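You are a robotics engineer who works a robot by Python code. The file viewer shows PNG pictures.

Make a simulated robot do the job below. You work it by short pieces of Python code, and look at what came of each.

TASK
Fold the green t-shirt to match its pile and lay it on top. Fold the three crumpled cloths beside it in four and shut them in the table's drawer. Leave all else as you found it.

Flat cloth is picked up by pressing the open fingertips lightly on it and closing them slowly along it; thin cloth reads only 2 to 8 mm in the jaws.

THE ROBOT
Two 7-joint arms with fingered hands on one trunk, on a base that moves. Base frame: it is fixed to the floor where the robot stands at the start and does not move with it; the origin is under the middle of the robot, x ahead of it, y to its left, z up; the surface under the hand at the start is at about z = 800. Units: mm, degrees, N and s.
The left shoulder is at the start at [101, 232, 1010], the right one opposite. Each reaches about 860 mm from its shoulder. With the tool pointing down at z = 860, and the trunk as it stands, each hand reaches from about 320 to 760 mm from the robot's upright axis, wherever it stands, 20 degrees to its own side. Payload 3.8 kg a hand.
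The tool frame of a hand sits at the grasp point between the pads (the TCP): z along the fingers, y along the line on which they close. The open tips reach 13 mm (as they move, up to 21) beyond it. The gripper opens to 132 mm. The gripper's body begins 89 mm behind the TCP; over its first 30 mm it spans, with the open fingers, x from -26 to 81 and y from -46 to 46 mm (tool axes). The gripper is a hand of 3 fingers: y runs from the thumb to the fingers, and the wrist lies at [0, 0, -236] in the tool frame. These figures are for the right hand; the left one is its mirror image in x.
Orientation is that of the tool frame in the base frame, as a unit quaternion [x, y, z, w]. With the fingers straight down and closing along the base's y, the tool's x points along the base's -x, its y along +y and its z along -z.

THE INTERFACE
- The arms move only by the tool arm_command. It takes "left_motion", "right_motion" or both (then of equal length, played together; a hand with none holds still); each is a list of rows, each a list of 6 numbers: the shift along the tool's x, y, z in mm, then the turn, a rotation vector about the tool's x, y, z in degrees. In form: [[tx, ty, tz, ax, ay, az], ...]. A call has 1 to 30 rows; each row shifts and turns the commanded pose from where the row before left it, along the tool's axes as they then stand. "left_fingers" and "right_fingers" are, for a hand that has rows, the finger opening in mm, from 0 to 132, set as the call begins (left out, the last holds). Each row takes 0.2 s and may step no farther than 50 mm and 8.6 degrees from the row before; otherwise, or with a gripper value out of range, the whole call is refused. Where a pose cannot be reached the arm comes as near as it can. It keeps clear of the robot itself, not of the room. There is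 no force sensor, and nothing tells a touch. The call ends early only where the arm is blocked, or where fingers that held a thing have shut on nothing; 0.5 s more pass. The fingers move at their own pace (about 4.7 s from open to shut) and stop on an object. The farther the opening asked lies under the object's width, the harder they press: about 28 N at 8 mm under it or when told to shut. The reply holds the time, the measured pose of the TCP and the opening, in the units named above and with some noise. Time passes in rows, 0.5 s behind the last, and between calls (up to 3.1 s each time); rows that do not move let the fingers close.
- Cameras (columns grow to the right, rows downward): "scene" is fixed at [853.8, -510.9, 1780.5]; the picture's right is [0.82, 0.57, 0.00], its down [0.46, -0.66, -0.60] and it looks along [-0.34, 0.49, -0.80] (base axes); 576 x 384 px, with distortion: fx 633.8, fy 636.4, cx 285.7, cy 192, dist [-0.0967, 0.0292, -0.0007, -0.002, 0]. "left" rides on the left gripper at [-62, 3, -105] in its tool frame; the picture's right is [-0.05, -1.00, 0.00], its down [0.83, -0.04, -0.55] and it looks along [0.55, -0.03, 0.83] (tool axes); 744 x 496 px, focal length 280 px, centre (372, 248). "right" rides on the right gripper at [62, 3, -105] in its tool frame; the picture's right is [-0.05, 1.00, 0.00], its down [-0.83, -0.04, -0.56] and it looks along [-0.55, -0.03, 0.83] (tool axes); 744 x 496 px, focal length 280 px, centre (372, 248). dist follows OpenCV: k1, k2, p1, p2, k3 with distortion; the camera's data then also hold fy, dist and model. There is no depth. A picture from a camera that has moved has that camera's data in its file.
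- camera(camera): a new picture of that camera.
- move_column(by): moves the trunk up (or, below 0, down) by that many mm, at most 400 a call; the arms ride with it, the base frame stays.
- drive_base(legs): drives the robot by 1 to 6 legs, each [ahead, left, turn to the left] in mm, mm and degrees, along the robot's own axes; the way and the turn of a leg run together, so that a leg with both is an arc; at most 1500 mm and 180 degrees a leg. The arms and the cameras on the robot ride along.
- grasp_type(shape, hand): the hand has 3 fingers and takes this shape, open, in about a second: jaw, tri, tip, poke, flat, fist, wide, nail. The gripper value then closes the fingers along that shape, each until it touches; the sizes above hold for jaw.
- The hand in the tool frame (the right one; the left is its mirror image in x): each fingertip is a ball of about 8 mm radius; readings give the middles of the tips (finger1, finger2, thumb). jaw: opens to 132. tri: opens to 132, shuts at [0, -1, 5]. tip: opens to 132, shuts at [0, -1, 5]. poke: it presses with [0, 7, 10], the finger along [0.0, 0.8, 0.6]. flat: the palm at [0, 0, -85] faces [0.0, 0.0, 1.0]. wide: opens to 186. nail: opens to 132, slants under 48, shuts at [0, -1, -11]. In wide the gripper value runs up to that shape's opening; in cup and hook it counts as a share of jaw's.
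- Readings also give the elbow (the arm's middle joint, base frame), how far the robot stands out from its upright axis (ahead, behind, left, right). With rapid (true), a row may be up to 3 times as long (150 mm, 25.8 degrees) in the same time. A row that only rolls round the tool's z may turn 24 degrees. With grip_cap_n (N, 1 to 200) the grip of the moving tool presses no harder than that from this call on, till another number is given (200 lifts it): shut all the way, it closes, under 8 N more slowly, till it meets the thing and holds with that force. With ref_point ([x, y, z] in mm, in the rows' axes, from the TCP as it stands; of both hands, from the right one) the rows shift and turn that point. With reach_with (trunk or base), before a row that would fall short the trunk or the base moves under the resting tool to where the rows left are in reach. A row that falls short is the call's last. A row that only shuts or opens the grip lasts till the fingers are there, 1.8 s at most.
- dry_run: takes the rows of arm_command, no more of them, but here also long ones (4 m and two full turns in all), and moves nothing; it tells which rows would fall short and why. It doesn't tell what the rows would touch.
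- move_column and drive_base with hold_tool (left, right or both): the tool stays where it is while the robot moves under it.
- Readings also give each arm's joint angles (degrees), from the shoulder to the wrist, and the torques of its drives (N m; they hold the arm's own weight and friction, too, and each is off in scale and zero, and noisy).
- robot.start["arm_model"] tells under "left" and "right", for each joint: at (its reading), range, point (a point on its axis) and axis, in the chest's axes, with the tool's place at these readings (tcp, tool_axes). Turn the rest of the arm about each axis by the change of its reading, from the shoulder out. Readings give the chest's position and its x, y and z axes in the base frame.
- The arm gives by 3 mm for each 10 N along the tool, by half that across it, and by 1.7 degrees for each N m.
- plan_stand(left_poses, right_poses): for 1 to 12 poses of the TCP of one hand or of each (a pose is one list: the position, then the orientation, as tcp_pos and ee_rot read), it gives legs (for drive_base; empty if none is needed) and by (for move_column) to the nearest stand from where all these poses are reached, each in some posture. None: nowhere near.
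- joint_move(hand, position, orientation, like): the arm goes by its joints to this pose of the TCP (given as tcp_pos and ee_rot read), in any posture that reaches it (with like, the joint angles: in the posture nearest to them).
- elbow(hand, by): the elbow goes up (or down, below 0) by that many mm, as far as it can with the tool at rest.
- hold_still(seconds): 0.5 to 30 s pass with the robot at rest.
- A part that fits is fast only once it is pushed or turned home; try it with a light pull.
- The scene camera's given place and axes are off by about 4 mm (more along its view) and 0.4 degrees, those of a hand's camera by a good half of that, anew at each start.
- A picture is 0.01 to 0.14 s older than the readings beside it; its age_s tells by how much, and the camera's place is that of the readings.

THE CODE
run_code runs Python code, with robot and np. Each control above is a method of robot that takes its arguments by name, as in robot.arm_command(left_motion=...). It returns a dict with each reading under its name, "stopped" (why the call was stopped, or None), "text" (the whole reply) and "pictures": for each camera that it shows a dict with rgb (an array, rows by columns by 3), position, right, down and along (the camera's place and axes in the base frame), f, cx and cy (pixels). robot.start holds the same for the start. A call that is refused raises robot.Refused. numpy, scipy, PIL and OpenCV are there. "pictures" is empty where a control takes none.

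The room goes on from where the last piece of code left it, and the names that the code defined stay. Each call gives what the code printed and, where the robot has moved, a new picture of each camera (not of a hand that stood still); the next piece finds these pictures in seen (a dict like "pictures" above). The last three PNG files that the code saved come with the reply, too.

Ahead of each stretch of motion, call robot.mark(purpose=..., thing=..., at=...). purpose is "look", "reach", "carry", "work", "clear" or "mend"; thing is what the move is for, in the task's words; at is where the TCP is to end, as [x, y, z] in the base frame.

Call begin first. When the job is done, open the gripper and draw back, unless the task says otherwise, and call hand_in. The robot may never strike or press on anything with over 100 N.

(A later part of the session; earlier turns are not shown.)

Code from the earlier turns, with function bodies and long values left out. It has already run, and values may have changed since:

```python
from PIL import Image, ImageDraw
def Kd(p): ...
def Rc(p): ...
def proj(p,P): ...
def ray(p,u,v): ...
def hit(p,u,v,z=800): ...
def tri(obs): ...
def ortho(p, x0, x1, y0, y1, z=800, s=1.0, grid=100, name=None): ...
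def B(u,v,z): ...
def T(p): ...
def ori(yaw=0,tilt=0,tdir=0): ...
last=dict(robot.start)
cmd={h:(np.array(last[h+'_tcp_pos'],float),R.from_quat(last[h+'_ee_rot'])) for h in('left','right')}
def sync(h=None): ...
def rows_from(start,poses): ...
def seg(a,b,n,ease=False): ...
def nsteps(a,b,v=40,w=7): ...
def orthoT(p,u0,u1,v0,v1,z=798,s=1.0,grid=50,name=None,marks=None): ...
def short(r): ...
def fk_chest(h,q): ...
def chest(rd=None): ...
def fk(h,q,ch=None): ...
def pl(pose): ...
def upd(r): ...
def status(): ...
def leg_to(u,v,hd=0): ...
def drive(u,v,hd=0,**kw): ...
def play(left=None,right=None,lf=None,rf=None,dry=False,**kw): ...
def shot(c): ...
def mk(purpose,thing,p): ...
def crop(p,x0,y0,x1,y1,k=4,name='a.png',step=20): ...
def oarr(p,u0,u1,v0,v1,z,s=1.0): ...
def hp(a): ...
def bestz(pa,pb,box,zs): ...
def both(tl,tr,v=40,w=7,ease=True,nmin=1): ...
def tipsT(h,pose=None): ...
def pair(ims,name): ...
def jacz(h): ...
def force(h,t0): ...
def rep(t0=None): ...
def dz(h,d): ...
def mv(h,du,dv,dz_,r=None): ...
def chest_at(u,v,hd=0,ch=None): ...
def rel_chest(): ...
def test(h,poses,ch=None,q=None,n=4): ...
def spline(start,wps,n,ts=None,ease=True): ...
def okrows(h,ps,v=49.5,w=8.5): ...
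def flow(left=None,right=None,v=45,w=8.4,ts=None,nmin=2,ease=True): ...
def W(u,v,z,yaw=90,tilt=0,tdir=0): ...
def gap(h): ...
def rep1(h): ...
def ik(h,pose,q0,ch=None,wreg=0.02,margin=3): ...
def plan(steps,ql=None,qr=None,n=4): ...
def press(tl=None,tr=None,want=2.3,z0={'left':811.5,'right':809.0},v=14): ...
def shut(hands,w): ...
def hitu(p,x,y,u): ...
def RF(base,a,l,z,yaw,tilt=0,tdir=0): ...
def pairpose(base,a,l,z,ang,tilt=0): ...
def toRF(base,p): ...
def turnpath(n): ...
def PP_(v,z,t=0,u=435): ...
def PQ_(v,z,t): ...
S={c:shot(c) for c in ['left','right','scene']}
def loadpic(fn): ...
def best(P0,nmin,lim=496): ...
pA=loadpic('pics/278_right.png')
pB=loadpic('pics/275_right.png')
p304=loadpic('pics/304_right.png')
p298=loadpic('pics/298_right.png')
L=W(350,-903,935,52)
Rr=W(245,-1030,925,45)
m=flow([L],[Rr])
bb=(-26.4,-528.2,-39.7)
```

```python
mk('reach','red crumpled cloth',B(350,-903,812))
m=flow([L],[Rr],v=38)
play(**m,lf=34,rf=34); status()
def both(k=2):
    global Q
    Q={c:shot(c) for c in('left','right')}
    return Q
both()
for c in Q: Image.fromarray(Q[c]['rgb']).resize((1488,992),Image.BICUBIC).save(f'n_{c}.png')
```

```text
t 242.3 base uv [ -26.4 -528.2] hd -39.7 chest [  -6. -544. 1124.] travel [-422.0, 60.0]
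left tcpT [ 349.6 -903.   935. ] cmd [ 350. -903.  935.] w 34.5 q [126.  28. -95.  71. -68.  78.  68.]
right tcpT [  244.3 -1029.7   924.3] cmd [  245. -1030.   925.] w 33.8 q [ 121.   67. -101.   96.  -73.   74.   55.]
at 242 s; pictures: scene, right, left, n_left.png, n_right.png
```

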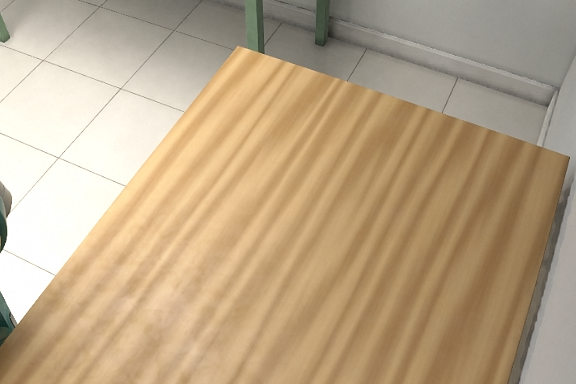

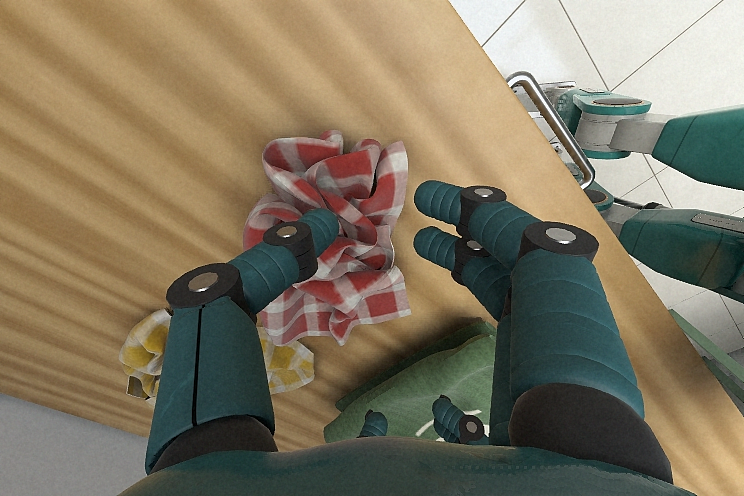

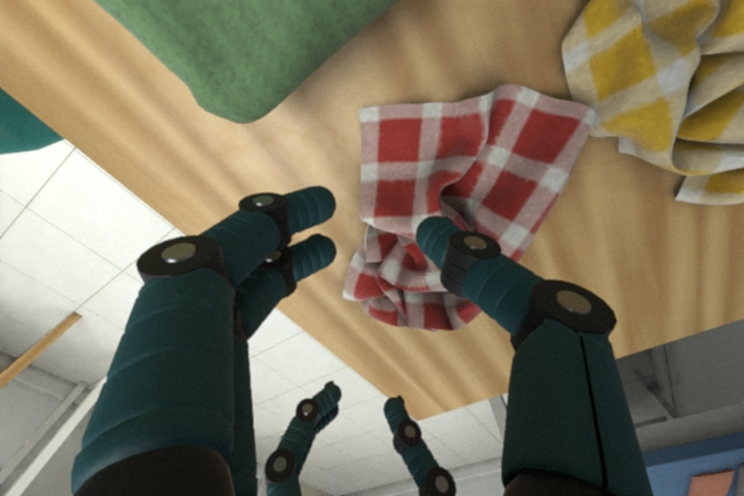

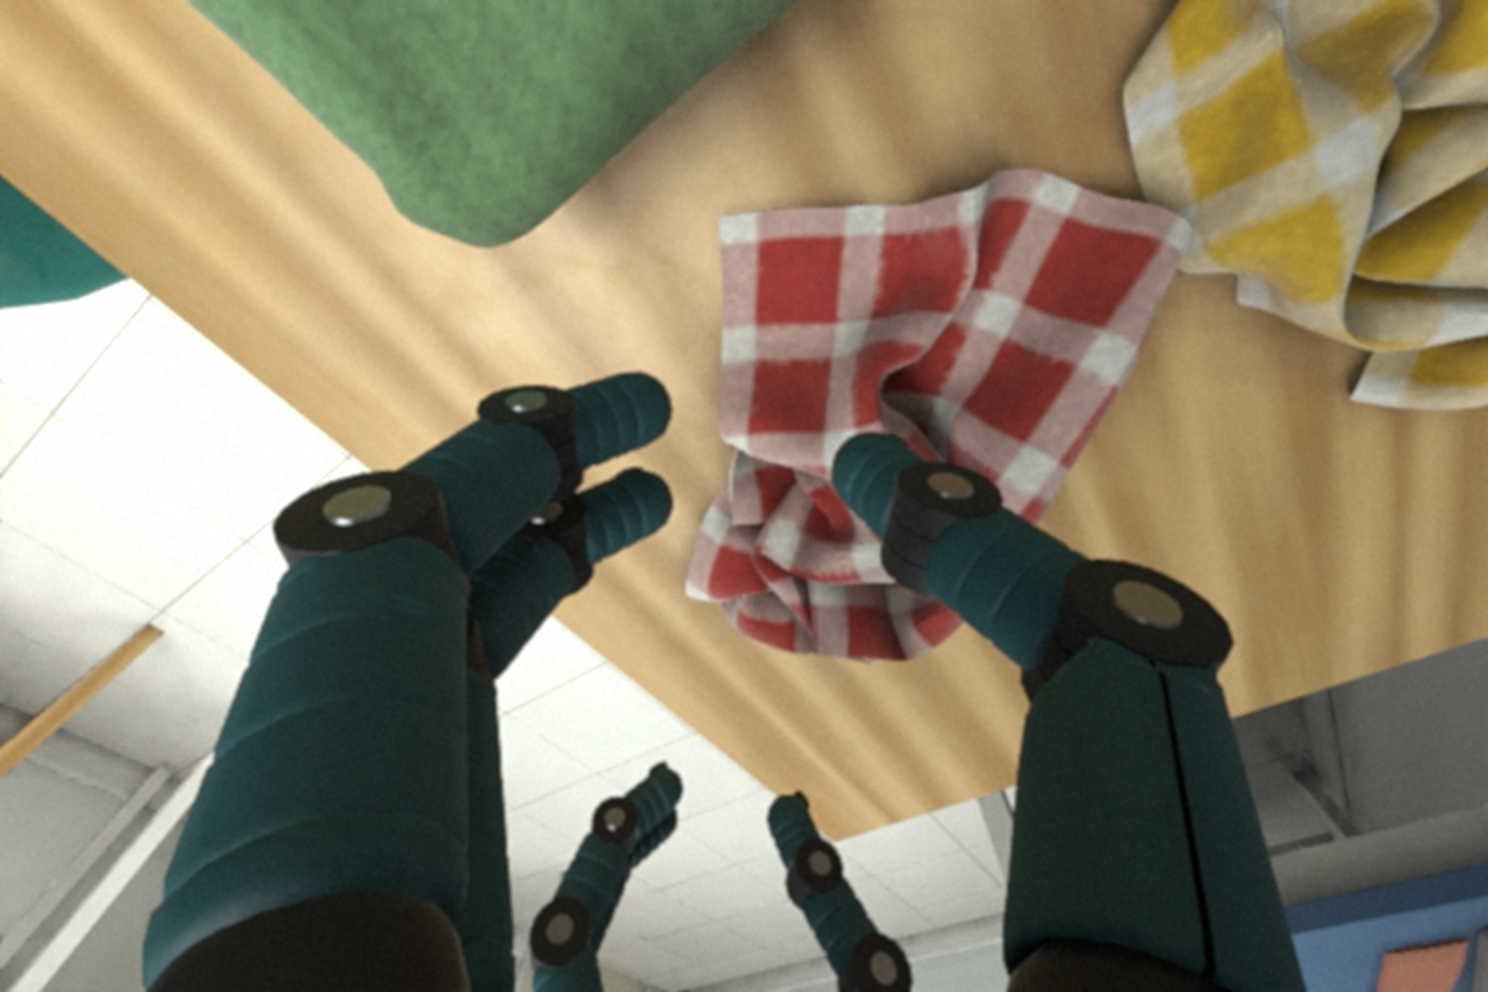

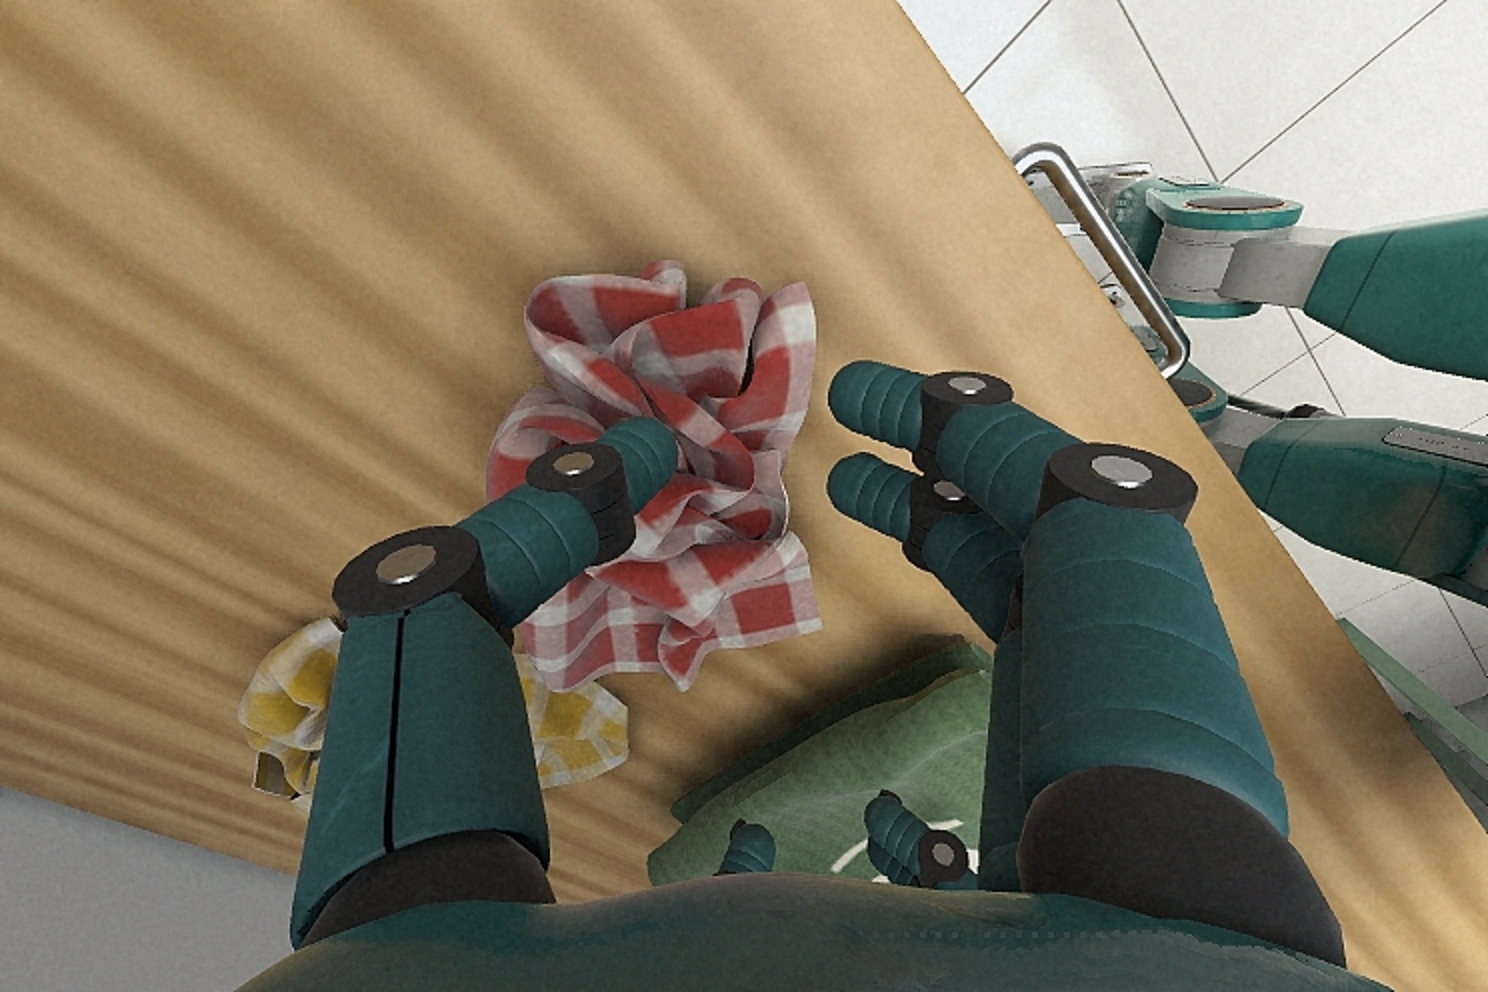

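```python
R1=dict(Q)
crop(Q['right'],250,120,420,290,k=7,name='a.png',step=10)
crop(p304,0,0,240,200,k=5,name='b.png',step=10)
crop(S['right'],310,60,440,170,k=9,name='c.png',step=10)
```

```text
at 242 s; pictures: a.png, b.png, c.png
```

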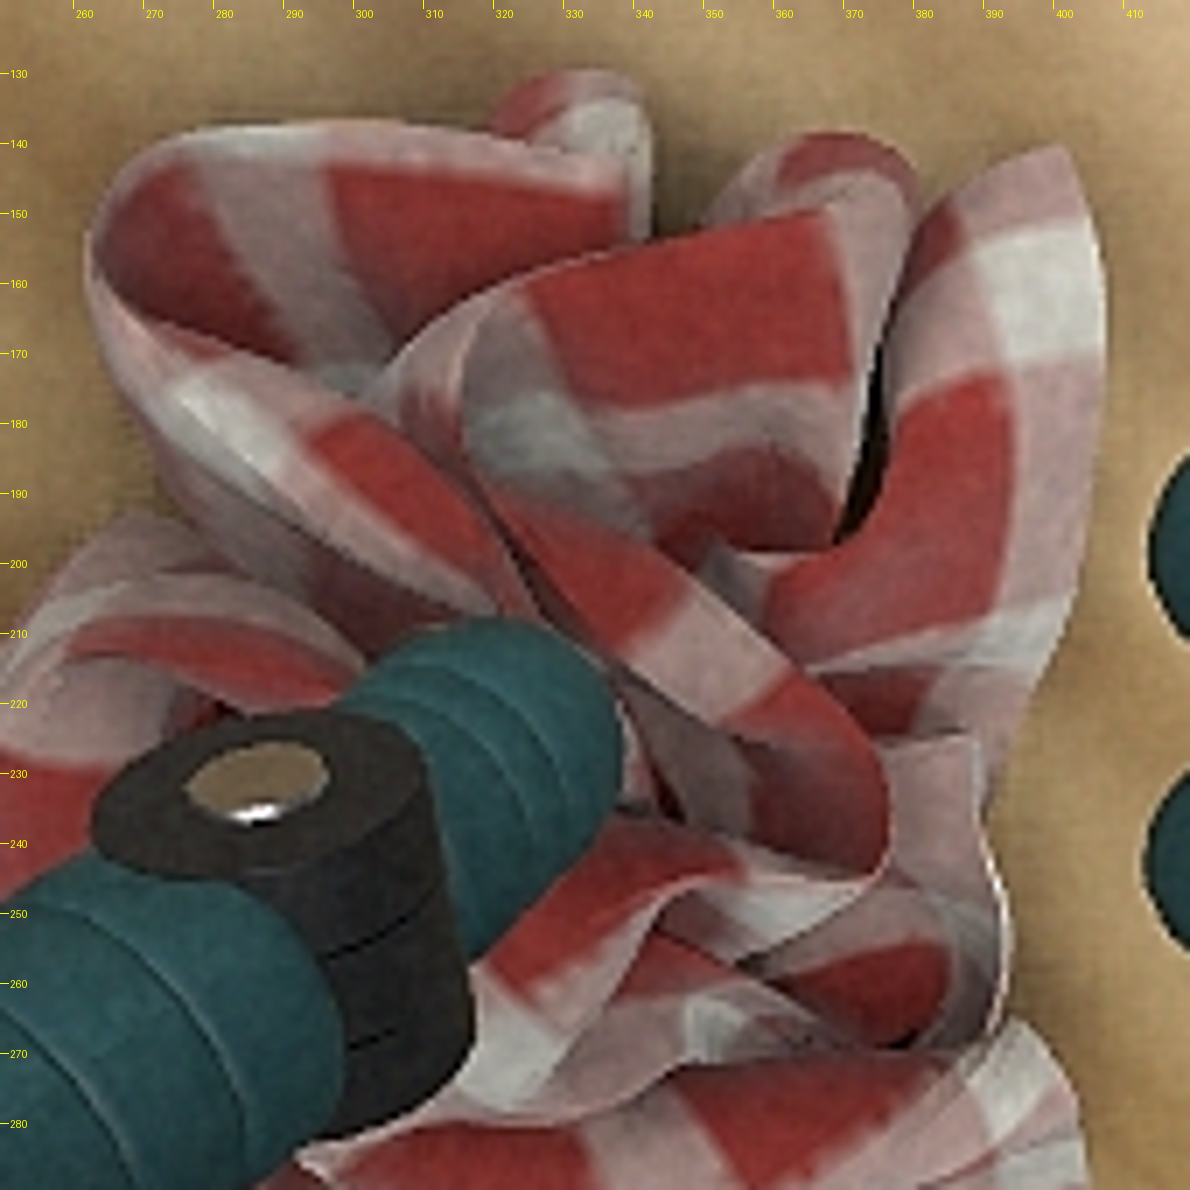

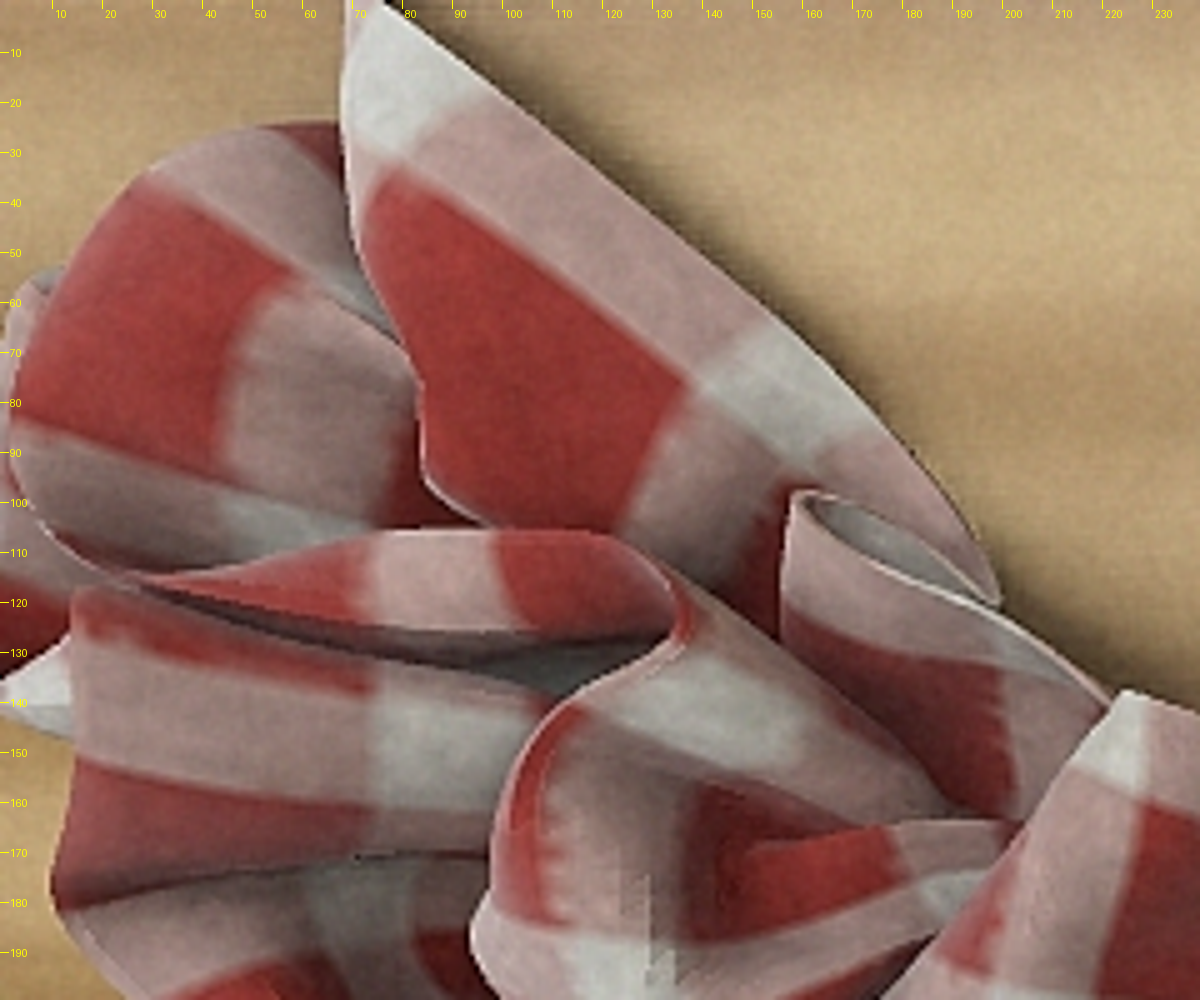

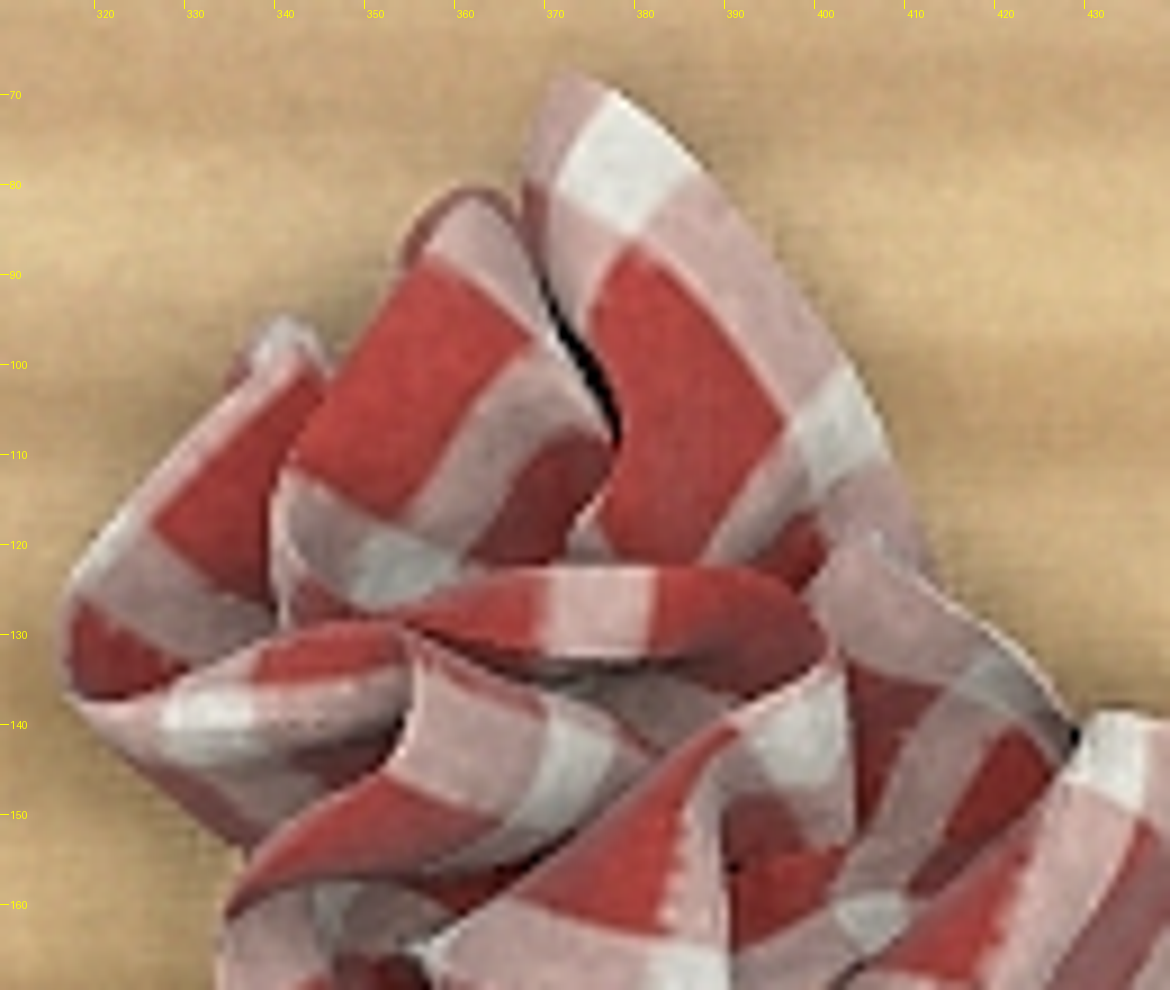

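```python
def t3(name,*obs):
    X,res=tri(list(obs)); print(name,np.round(T(X),1),[r.tolist() for r in res]); return T(X)
qr=Q['right']; ql=Q['left']; s=S['right']
t3('tipC',(qr,401,140),(s,372.5,67.5))
t3('w6 out-far',(qr,405,150.5),(s,378,69.5),(p304,76,0))
t3('w6 out-near',(qr,407,170),(s,387.5,77.5),(p304,98,17))
t3('w6 in-near',(qr,393,172),(s,380,86),(p304,80,33))
t3('w6 in-far',(qr,388,155),(s,371,80))
t3('w5 in',(qr,391,208),(s,396.5,106),(p304,138,77))
t3('w5 out',(qr,402,205),(s,404,100),(p304,154,63))
t3('wedge',(qr,385,148),(s,368,79.5))
t3('lobe red corner',(qr,367.5,149.5),(s,357,87.5),(p304,28,35))
t3('lobe red corner2',(qr,371,174),(s,368.5,98),(p304,58,55))
t3('loop top',(qr,389,224.5),(s,406,118),(p304,159,98))
t3('A',(qr,410.5,314),(s,477,167),(p304,335,186))
print('A left',T(hit(ql,360,107.5,801)), 'w1',T(hit(ql,361,180,801)),T(hit(ql,432,102.5,803)))
t3('A lr',(qr,410.5,314),(ql,360,107.5))
t3('w2 ridge',(qr,395,265),(s,431,139),(p304,225,138))
```

```text
tipC [  223.7 -1015.9   782.7] [[-1.2, 0.6], [0.3, -1.0]]
w6 out-far [  224.9 -1010.1   797.6] [[0.4, 0.7], [-0.4, -1.9], [1.6, 3.8]]
w6 out-near [ 234.1 -998.8  801.4] [[0.6, 0.3], [-0.3, -1.5], [1.4, 3.8]]
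w6 in-near [  241.8 -1008.5   809. ] [[0.3, 0.6], [-0.3, -1.8], [1.5, 3.6]]
w6 in-far [  237.  -1018.7   797. ] [[-0.6, 0.2], [0.2, -0.4]]
w5 in [ 265.9 -987.4  806.3] [[0.1, -0.5], [0.4, -1.1], [0.3, 2.8]]
w5 out [ 259.7 -978.   798.2] [[0.9, 0.1], [-0.3, -1.8], [1.2, 4.5]]
wedge [  236.5 -1022.4   787. ] [[-0.9, 0.4], [0.3, -0.7]]
lobe red corner [  241.4 -1036.3   813.8] [[-0.1, 0.7], [-0.2, -1.9], [1.6, 3.4]]
lobe red corner2 [  252.7 -1022.7   816.6] [[-0.1, 0.3], [0.1, -2.3], [1.7, 4.5]]
loop top [ 279.1 -977.   808.7] [[0.5, 1.1], [-0.8, -2.0], [1.7, 3.4]]
A [ 354.5 -868.3  794.2] [[0.3, -0.8], [0.5, -1.2], [-0.2, 3.1]]
A left [ 360.55696487 -870.54428006  801.        ] w1 [ 327.15112137 -917.48091508  801.        ] [ 407.35549482 -898.8120768   803.        ]
A lr [ 357.7 -869.4  794.1] [[-2.3, 0.2], [-3.4, -0.3]]
w2 ridge [ 307.4 -941.8  808.5] [[0.3, -0.2], [0.1, -1.6], [0.5, 3.4]]
at 242 s; pictures: none, as the robot has not moved
```

```python
def yo(yaw,t=1.5):
    # fingers lean toward the finger side, which lowers the thumb
    return ori(yaw,t,90+yaw)
# check the sign: thumb lower than fingers
r=yo(54.6,3); print('thumb z',r.apply([0,-25,4])[2],'finger z',r.apply([0,25,5])[2], 'finger dir',T(r.apply([0,1,0])))
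```

```text
thumb z -5.302917045091894 finger z -3.684748767699275 finger dir [-0.81401069  0.57848729  0.05233596]
at 242 s; pictures: none, as the robot has not moved
```

```python
tl=(372.8,-908.7,yo(54.6,1.5)); tr=(235,-985.5,yo(45,4))
m=flow([(B(tl[0],tl[1],826),tl[2])],[(B(tr[0],tr[1],830),tr[2])],v=35)
m['left']+=seg(m['left'][-1],(B(tl[0],tl[1],810),tl[2]),3,ease=True)
m['right']+=seg(m['right'][-1],(B(tr[0],tr[1],810),tr[2]),3,ease=True)
play(**m)
for h in cmd: print(h,'lag',round(last[h+'_tcp_pos'][2]-cmd[h][0][2],1),T(np.array(last[h+'_tcp_pos'])),last[h+'_fingertips'])
```

```text
left lag 1.4 [ 372.18828029 -908.79642055  811.4       ] [[-11.5, 25.7, 5.6], [11.6, 25.3, 5.2], [0.8, -26.3, 3.1]]
right lag 2.1 [ 235.43028041 -985.72092555  812.1       ] [[11.9, 25.2, 5.0], [-12.0, 24.7, 4.9], [0.1, -24.9, 3.4]]
at 244 s; pictures: scene, right, left
```

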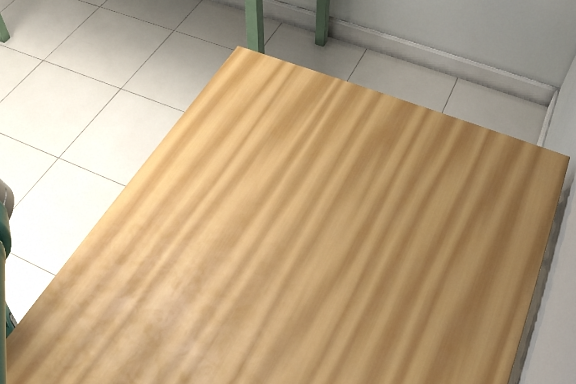

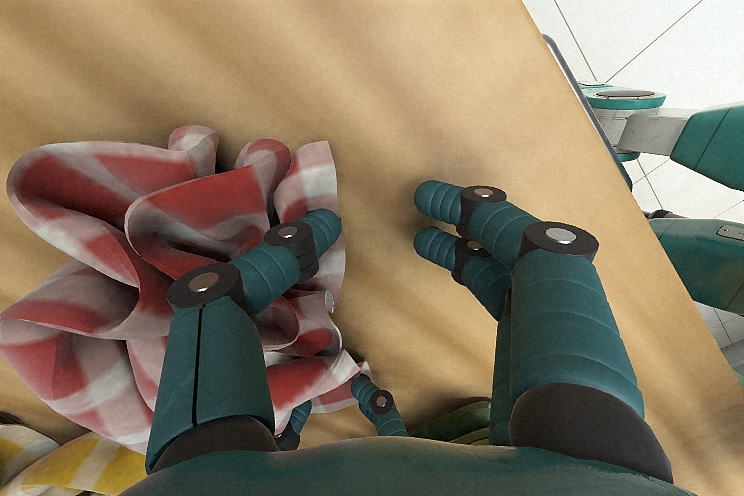

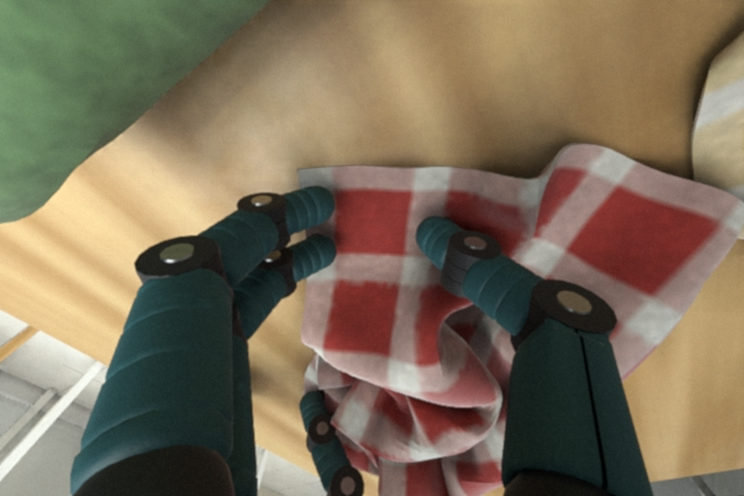

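```python
mk('work','red crumpled cloth',B(207,-955,824))
a=dz('left',-1.2)
e=(B(207,-955,810),tr[2])
rs=seg(cmd['right'],e,6,ease=True)+[(B(207,-955,817),tr[2]),(B(209,-957,826),yo(45,2))]
play(left=[a]*8,right=rs,lf=0)
print(gap('left'),last['left_fingertips'],last['left_width'])
both()
crop(Q['right'],150,90,480,400,k=4,name='a.png')
```

```text
13.2 [[-12.2, 3.8, 5.9], [12.8, 3.8, 5.9], [0.5, -9.4, 4.7]] 0.0
at 246 s; pictures: scene, right, left, a.png
```

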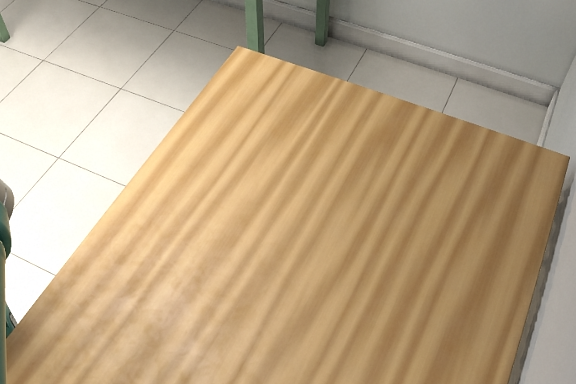

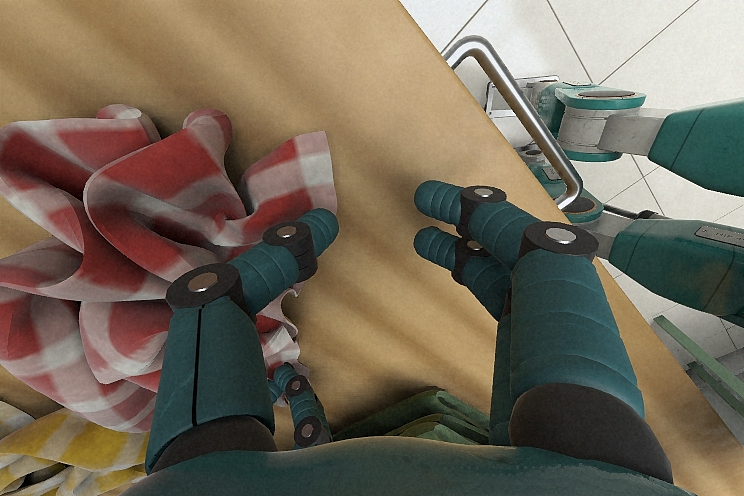

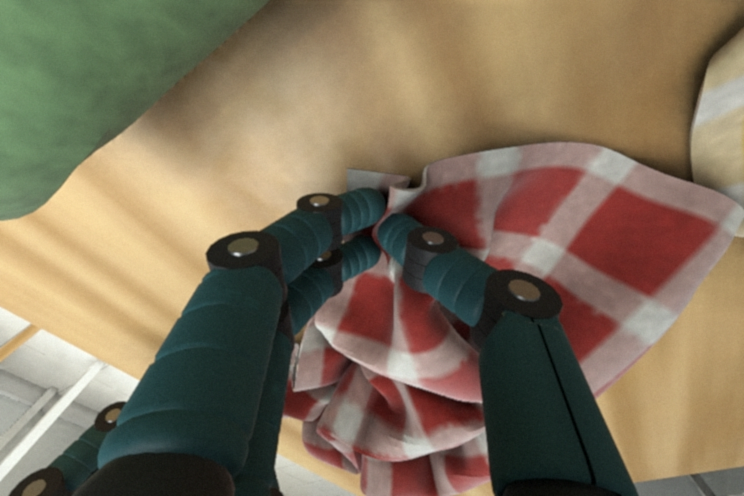

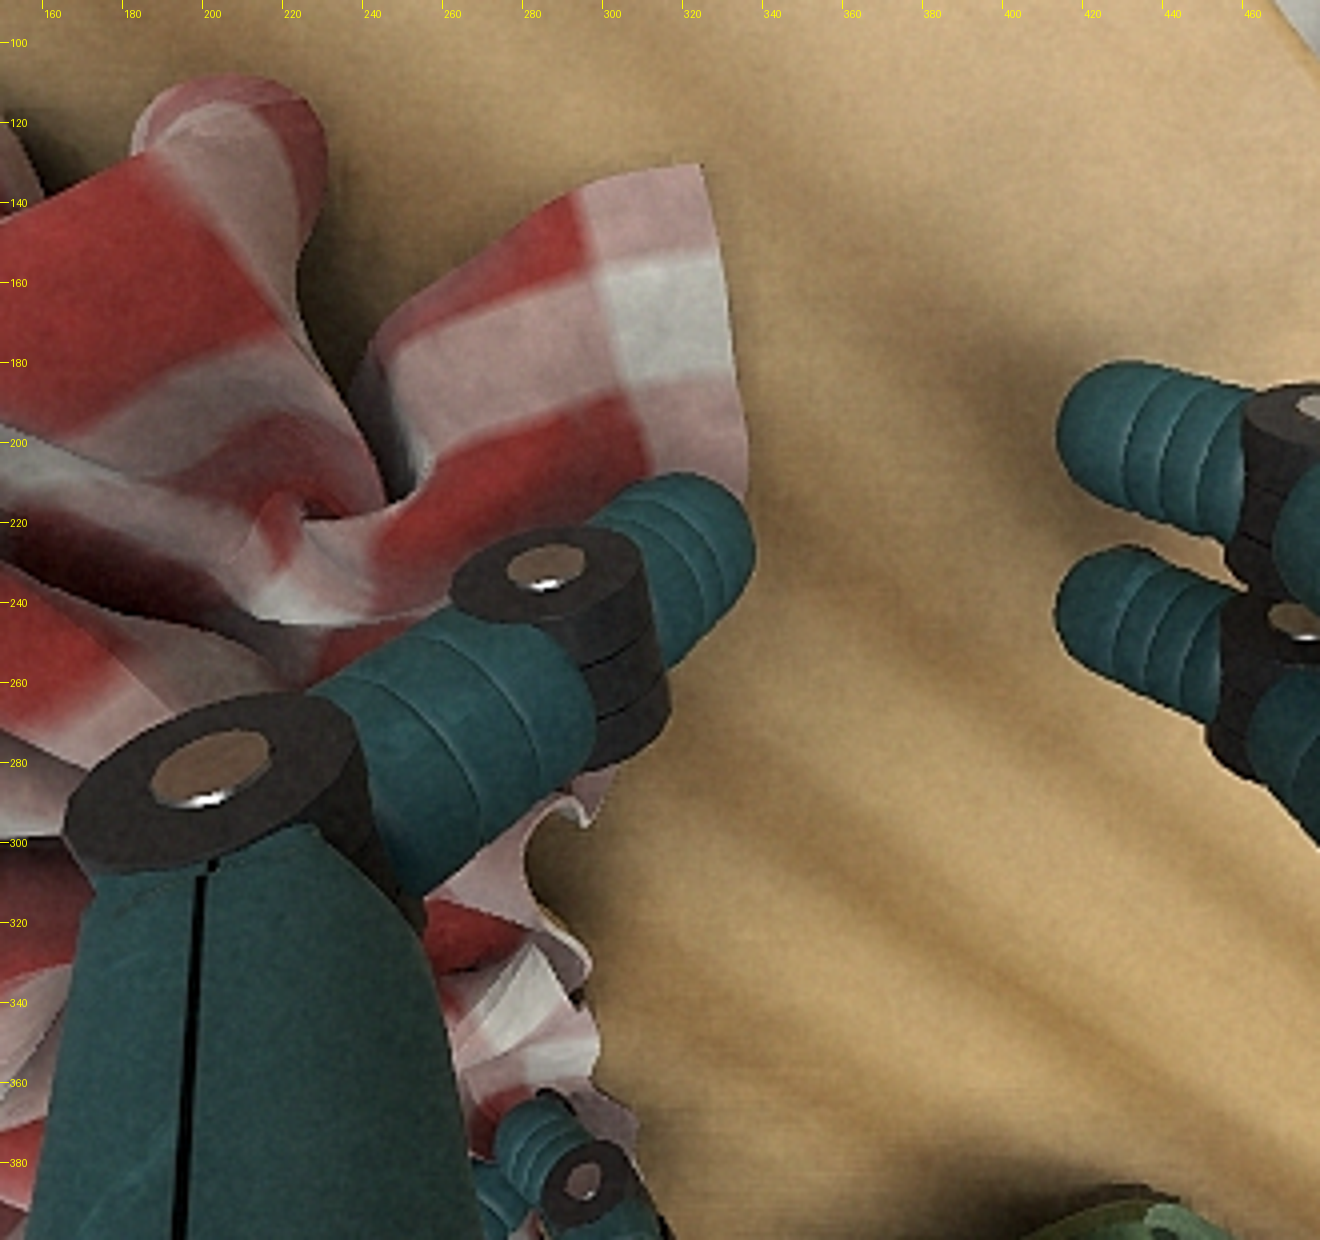

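```python
R2=dict(Q)
orthoT(Q['right'],170,310,-1080,-930,z=803,s=7,grid=10,name='a.png')
q=Q['right']
for n,(x,y) in dict(C=(324,130),e1=(329,152),e2=(334,184),e3=(336,205),side=(292,136),side2=(250,163),val=(255,208),lobe1=(223,160),lobe2=(245,212)).items():
    print(n,[np.round(T(hit(q,x,y,z))[:2],1).tolist() for z in(801,808,818)])
```

```text
C [[193.3, -996.5], [191.7, -996.7], [189.4, -997.1]]
e1 [[199.3, -989.3], [197.4, -989.9], [194.7, -990.8]]
e2 [[209.7, -978.4], [207.3, -979.6], [203.8, -981.4]]
e3 [[217.8, -970.9], [214.9, -972.6], [210.8, -974.9]]
side [[204.4, -1005.4], [202.2, -1005.2], [199.1, -1004.9]]
side2 [[226.8, -1013.2], [223.4, -1012.5], [218.6, -1011.6]]
val [[245.4, -1000.4], [241.1, -1000.4], [234.8, -1000.5]]
lobe1 [[233.5, -1022.9], [229.7, -1021.7], [224.4, -1020.0]]
lobe2 [[250.7, -1003.0], [246.0, -1002.9], [239.3, -1002.8]]
at 246 s; pictures: a.png
```

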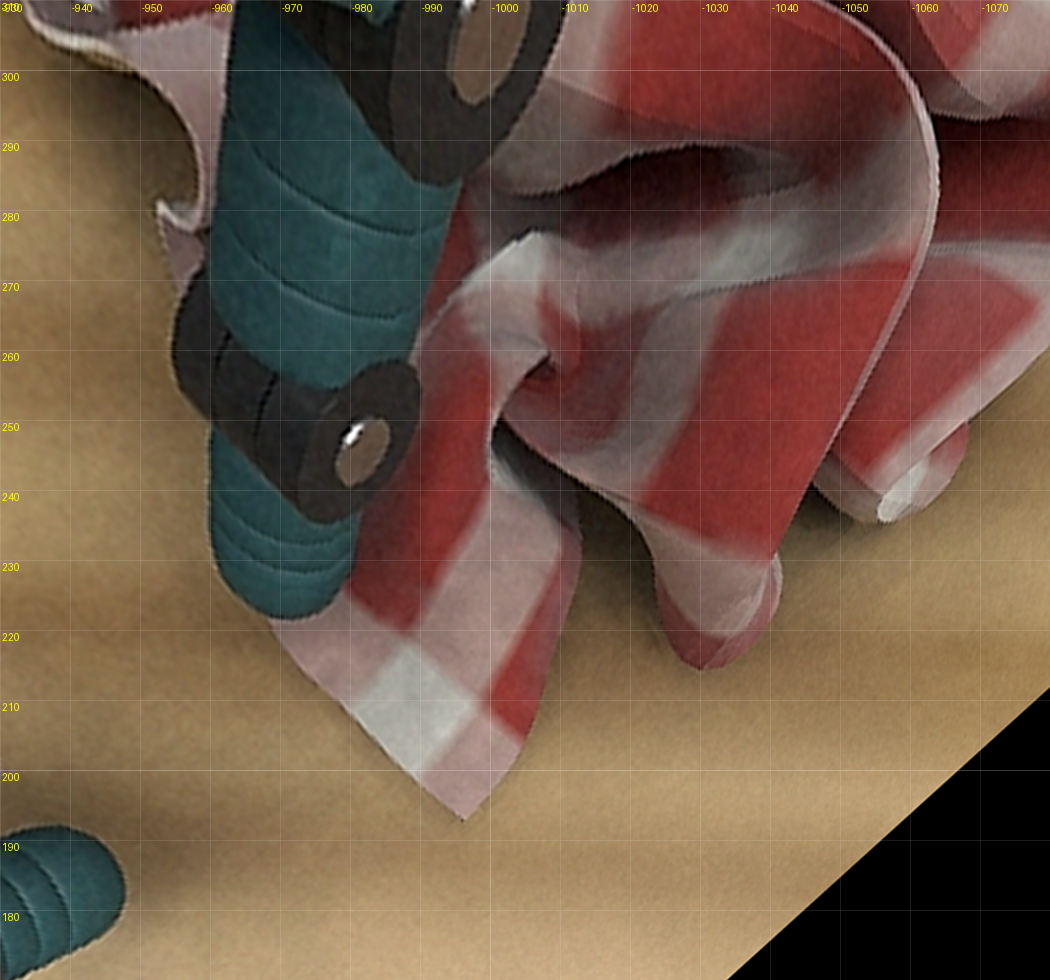

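```python
mk('reach','red crumpled cloth',B(224,-990,811))
r=yo(8,1.5)
m=flow(None,[(B(219,-984,834),yo(20,1.5)),(B(223,-989.5,824),r)],v=20,w=10)
m['right']+=seg(m['right'][-1],(B(224,-989.5,808.8),r),3,ease=True)
play(**m,rf=25)
h='right';print(h,'lag',round(last[h+'_tcp_pos'][2]-cmd[h][0][2],1),T(np.array(last[h+'_tcp_pos'])),last[h+'_fingertips'])
Q['right']=shot('right'); crop(Q['right'],230,100,520,340,k=4,name='a.png')
```

```text
Traceback (most recent call last):
  File "code104", line 5, in <module>
    play(**m,rf=25)
    ~~~~^^^^^^^^^^^
  File "code7", line 38, in play
    out=upd(robot.arm_command(**a,**kw))
            ~~~~~~~~~~~~~~~~~^^^^^^^^^^
Refused: row 3 steps farther than a row can; nothing moved
at 246 s; pictures: scene
```

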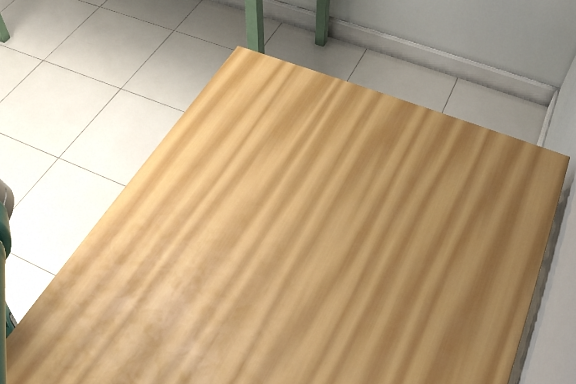

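```python
m=flow(None,[(B(219,-984,834),yo(20,1.5)),(B(223,-989.5,824),r)],v=20)
m['right']+=seg(m['right'][-1],(B(224,-989.5,808.8),r),3,ease=True)
play(**m,rf=25)
h='right';print(h,'lag',round(last[h+'_tcp_pos'][2]-cmd[h][0][2],1),T(np.array(last[h+'_tcp_pos'])),last[h+'_fingertips'])
Q['right']=shot('right'); crop(Q['right'],230,100,520,340,k=4,name='a.png')
```

```text
right lag 1.9 [ 223.51099583 -989.26079208  810.7       ] [[12.1, 19.8, 4.6], [-12.7, 20.3, 5.8], [-0.1, -20.1, 4.5]]
at 249 s; pictures: scene, right, a.png
```

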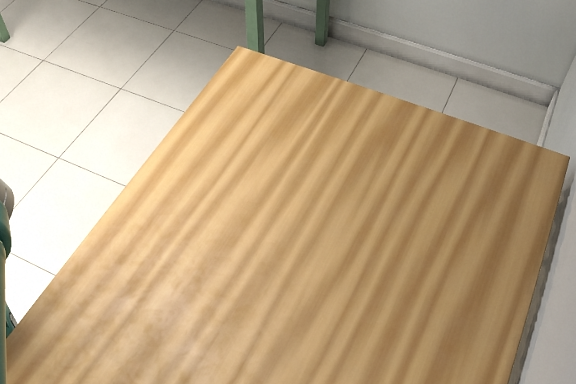

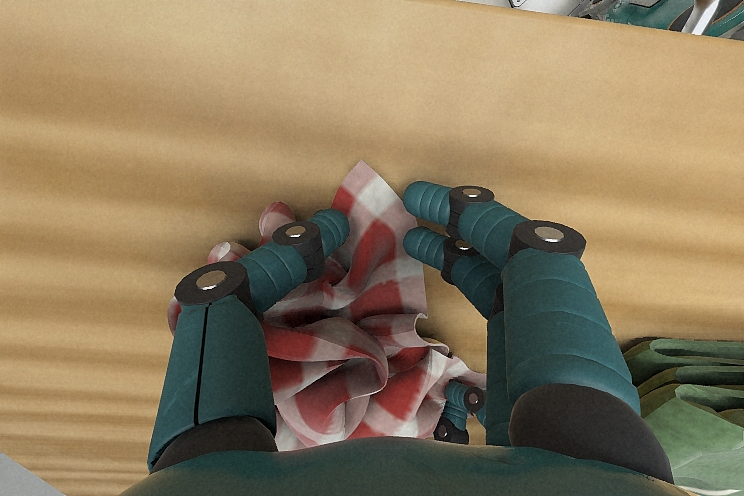

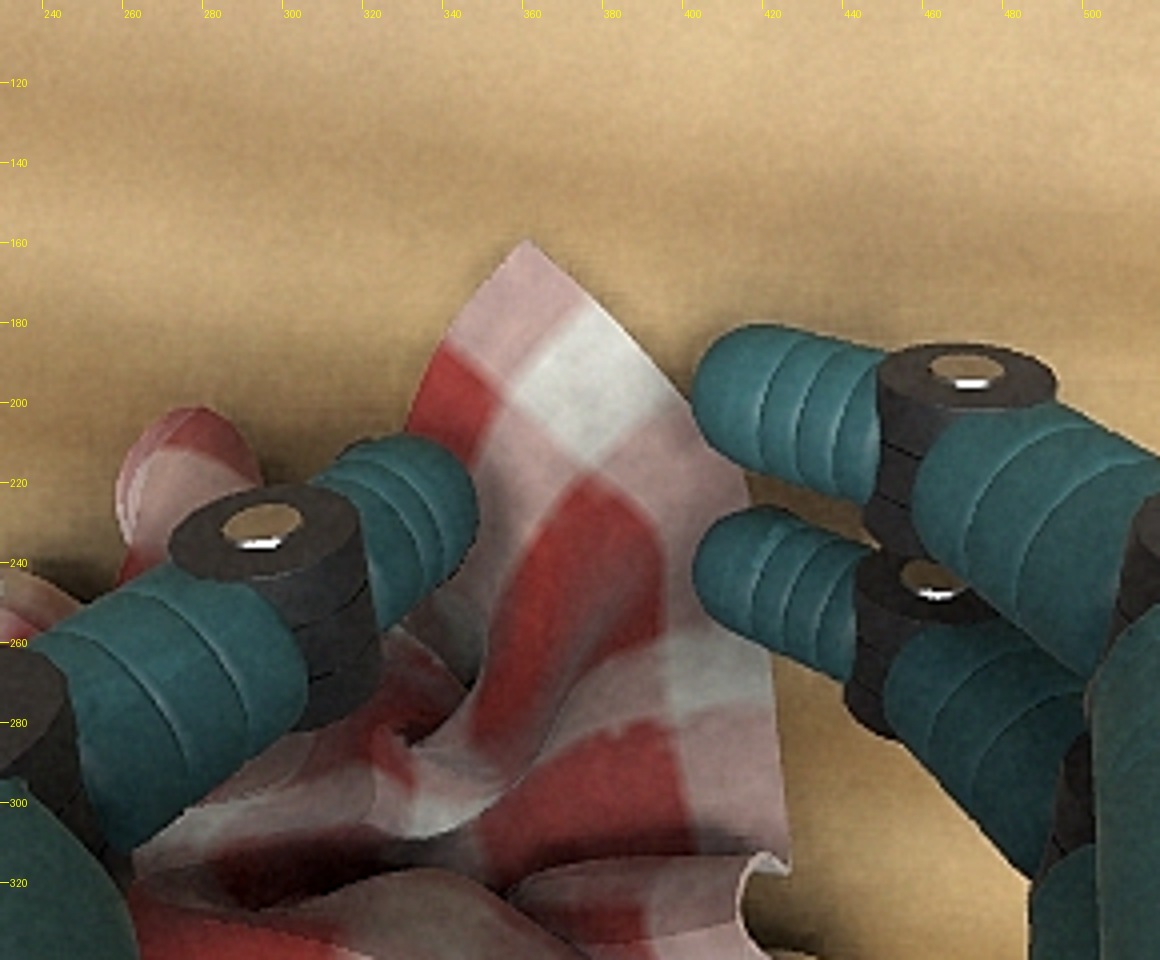

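```python
shut(['right'],25)
Q['right']=shot('right'); crop(Q['right'],230,100,520,340,k=4,name='a.png')
```

```text
right gap 12.2 [[11.8, 4.5, 6.5], [-11.1, 3.2, 4.7], [-0.5, -8.3, 4.7]] w 0.0
at 251 s; pictures: scene, right, a.png
```

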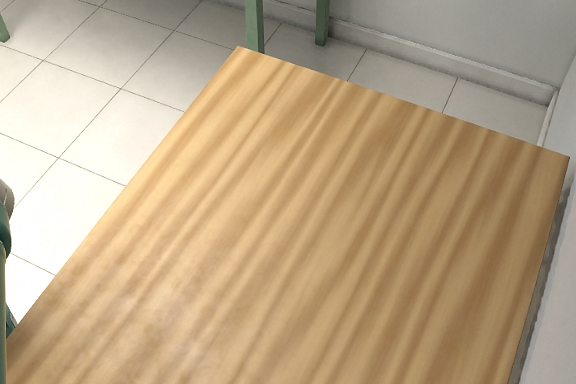

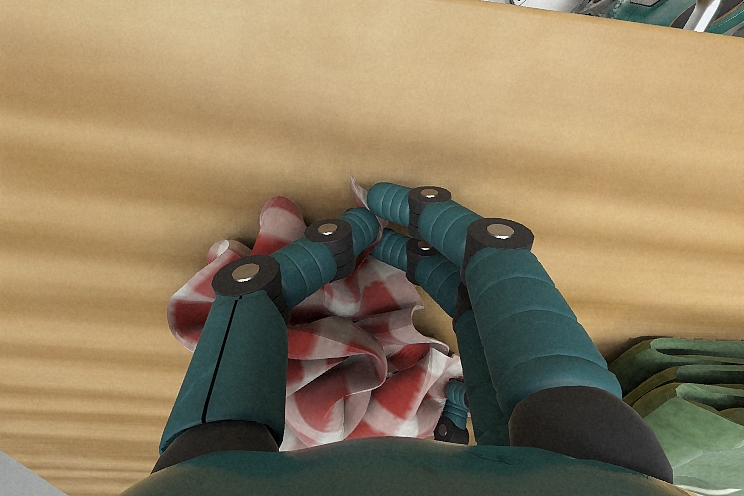

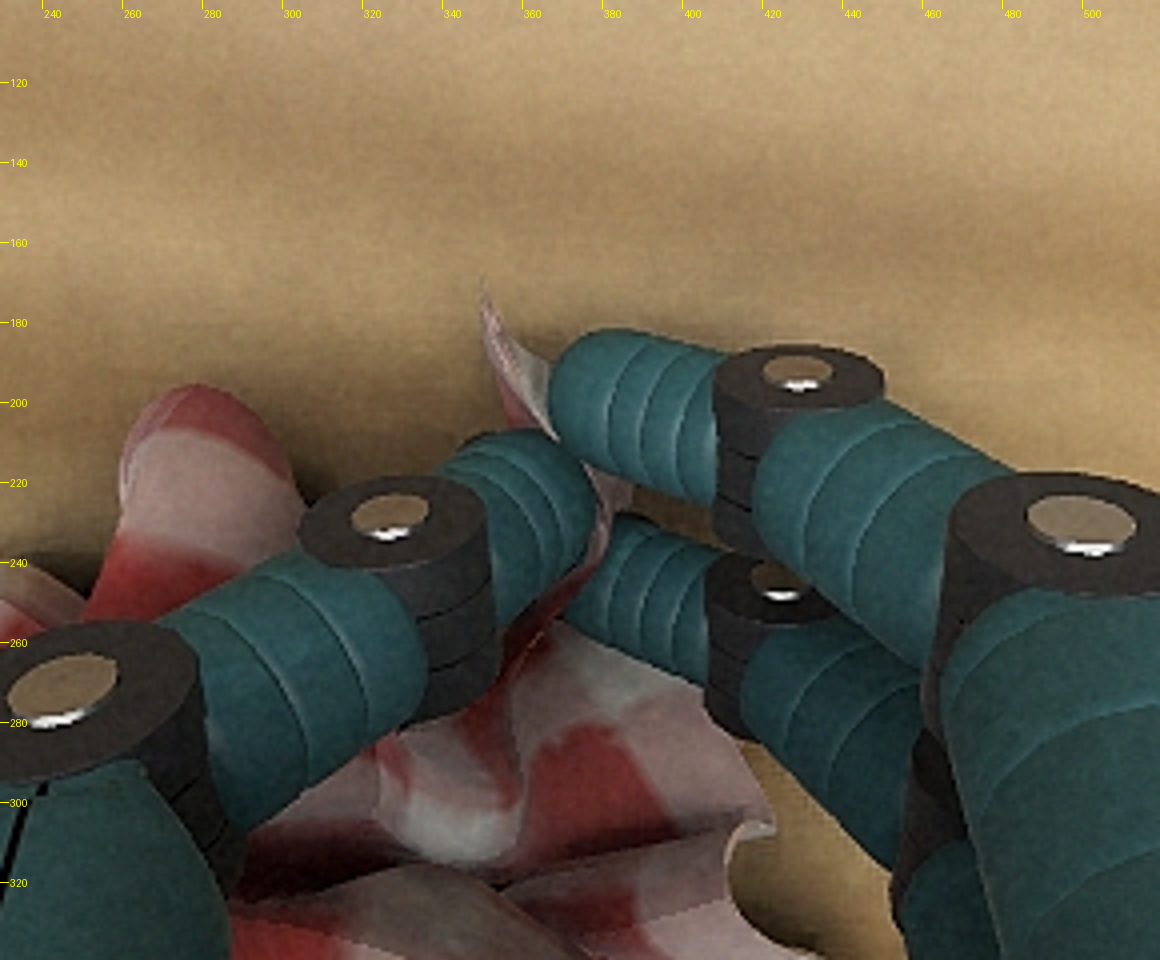

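```python
mk('work','red crumpled cloth',B(440,-1000,1170))
Lw=[W(385,-925,900,42),W(420,-975,1050,15),W(438,-1000,1170,0)]
Rw=[W(220,-990,900,3),W(208,-997,1050,-15),W(203,-1000,1170,-25)]
m=flow(Lw,Rw,v=36)
print(len(m['left']),play(**m,dry=True))
print([round(np.linalg.norm(a[0]-b[0])) for a,b in zip(m['left'],m['right'])])
plan([(bb,Lw[0],Rw[0]),(bb,Lw[2],Rw[2]),((-70,-900,-40),W(445,-1150,1110,0),W(195,-1150,1110,-25)),((-70,-900,-40),W(445,-1310,950,0),W(195,-1310,950,-25)),((-70,-900,-40),W(445,-1170,820,0),W(195,-1170,820,-40))])
```

```text
dry: left hand would fall short: row 8, 9, 10, 11, 12, 13, 14 (row 8: the arm is stretched; short by 12.0 mm and 2.0 degrees; no clear posture reaches the last pose from here; it does with the base 200.0 mm ahead and 0.0 to the left; with reach_with the robot looks for a place from which the rows are in reach)
14 False
[170, 172, 174, 177, 182, 189, 197, 206, 213, 220, 225, 229, 233, 235]
(-26.4, -528.2, -39.7) | l [ 385 -925  900] q[120  23 -95  58 -70  78  49] e0/0 | r [ 220 -990  900] q[ 121   68 -104  107  -76   69  106] e0/0 
(-26.4, -528.2, -39.7) | l [  438 -1000  1170] q[138  10 -75  11 -81  98 -18] e53/53 | r [  203 -1000  1170] q[147  71 -97  89 -56 102 122] e0/0 
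(-70, -900, -40) | l [  445 -1150  1110] q[125  53 -74  73 -73 105   1] e0/0 | r [  195 -1150  1110] q[151  52 -94 108 -49  83 156] e0/0 
(-70, -900, -40) | l [  445 -1310   950] q[119  10 -82  11 -81  93 -24] e3/3 | r [  195 -1310   950] q[ 132   63 -106  109  -69   70  140] e0/0 
(-70, -900, -40) | l [  445 -1170   820] q[102  46 -86  79 -87  76   5] e0/0 | r [  195 -1170   820] q[ 149   22 -140  116  -54   22  169] e0/0
at 251 s; pictures: scene
```

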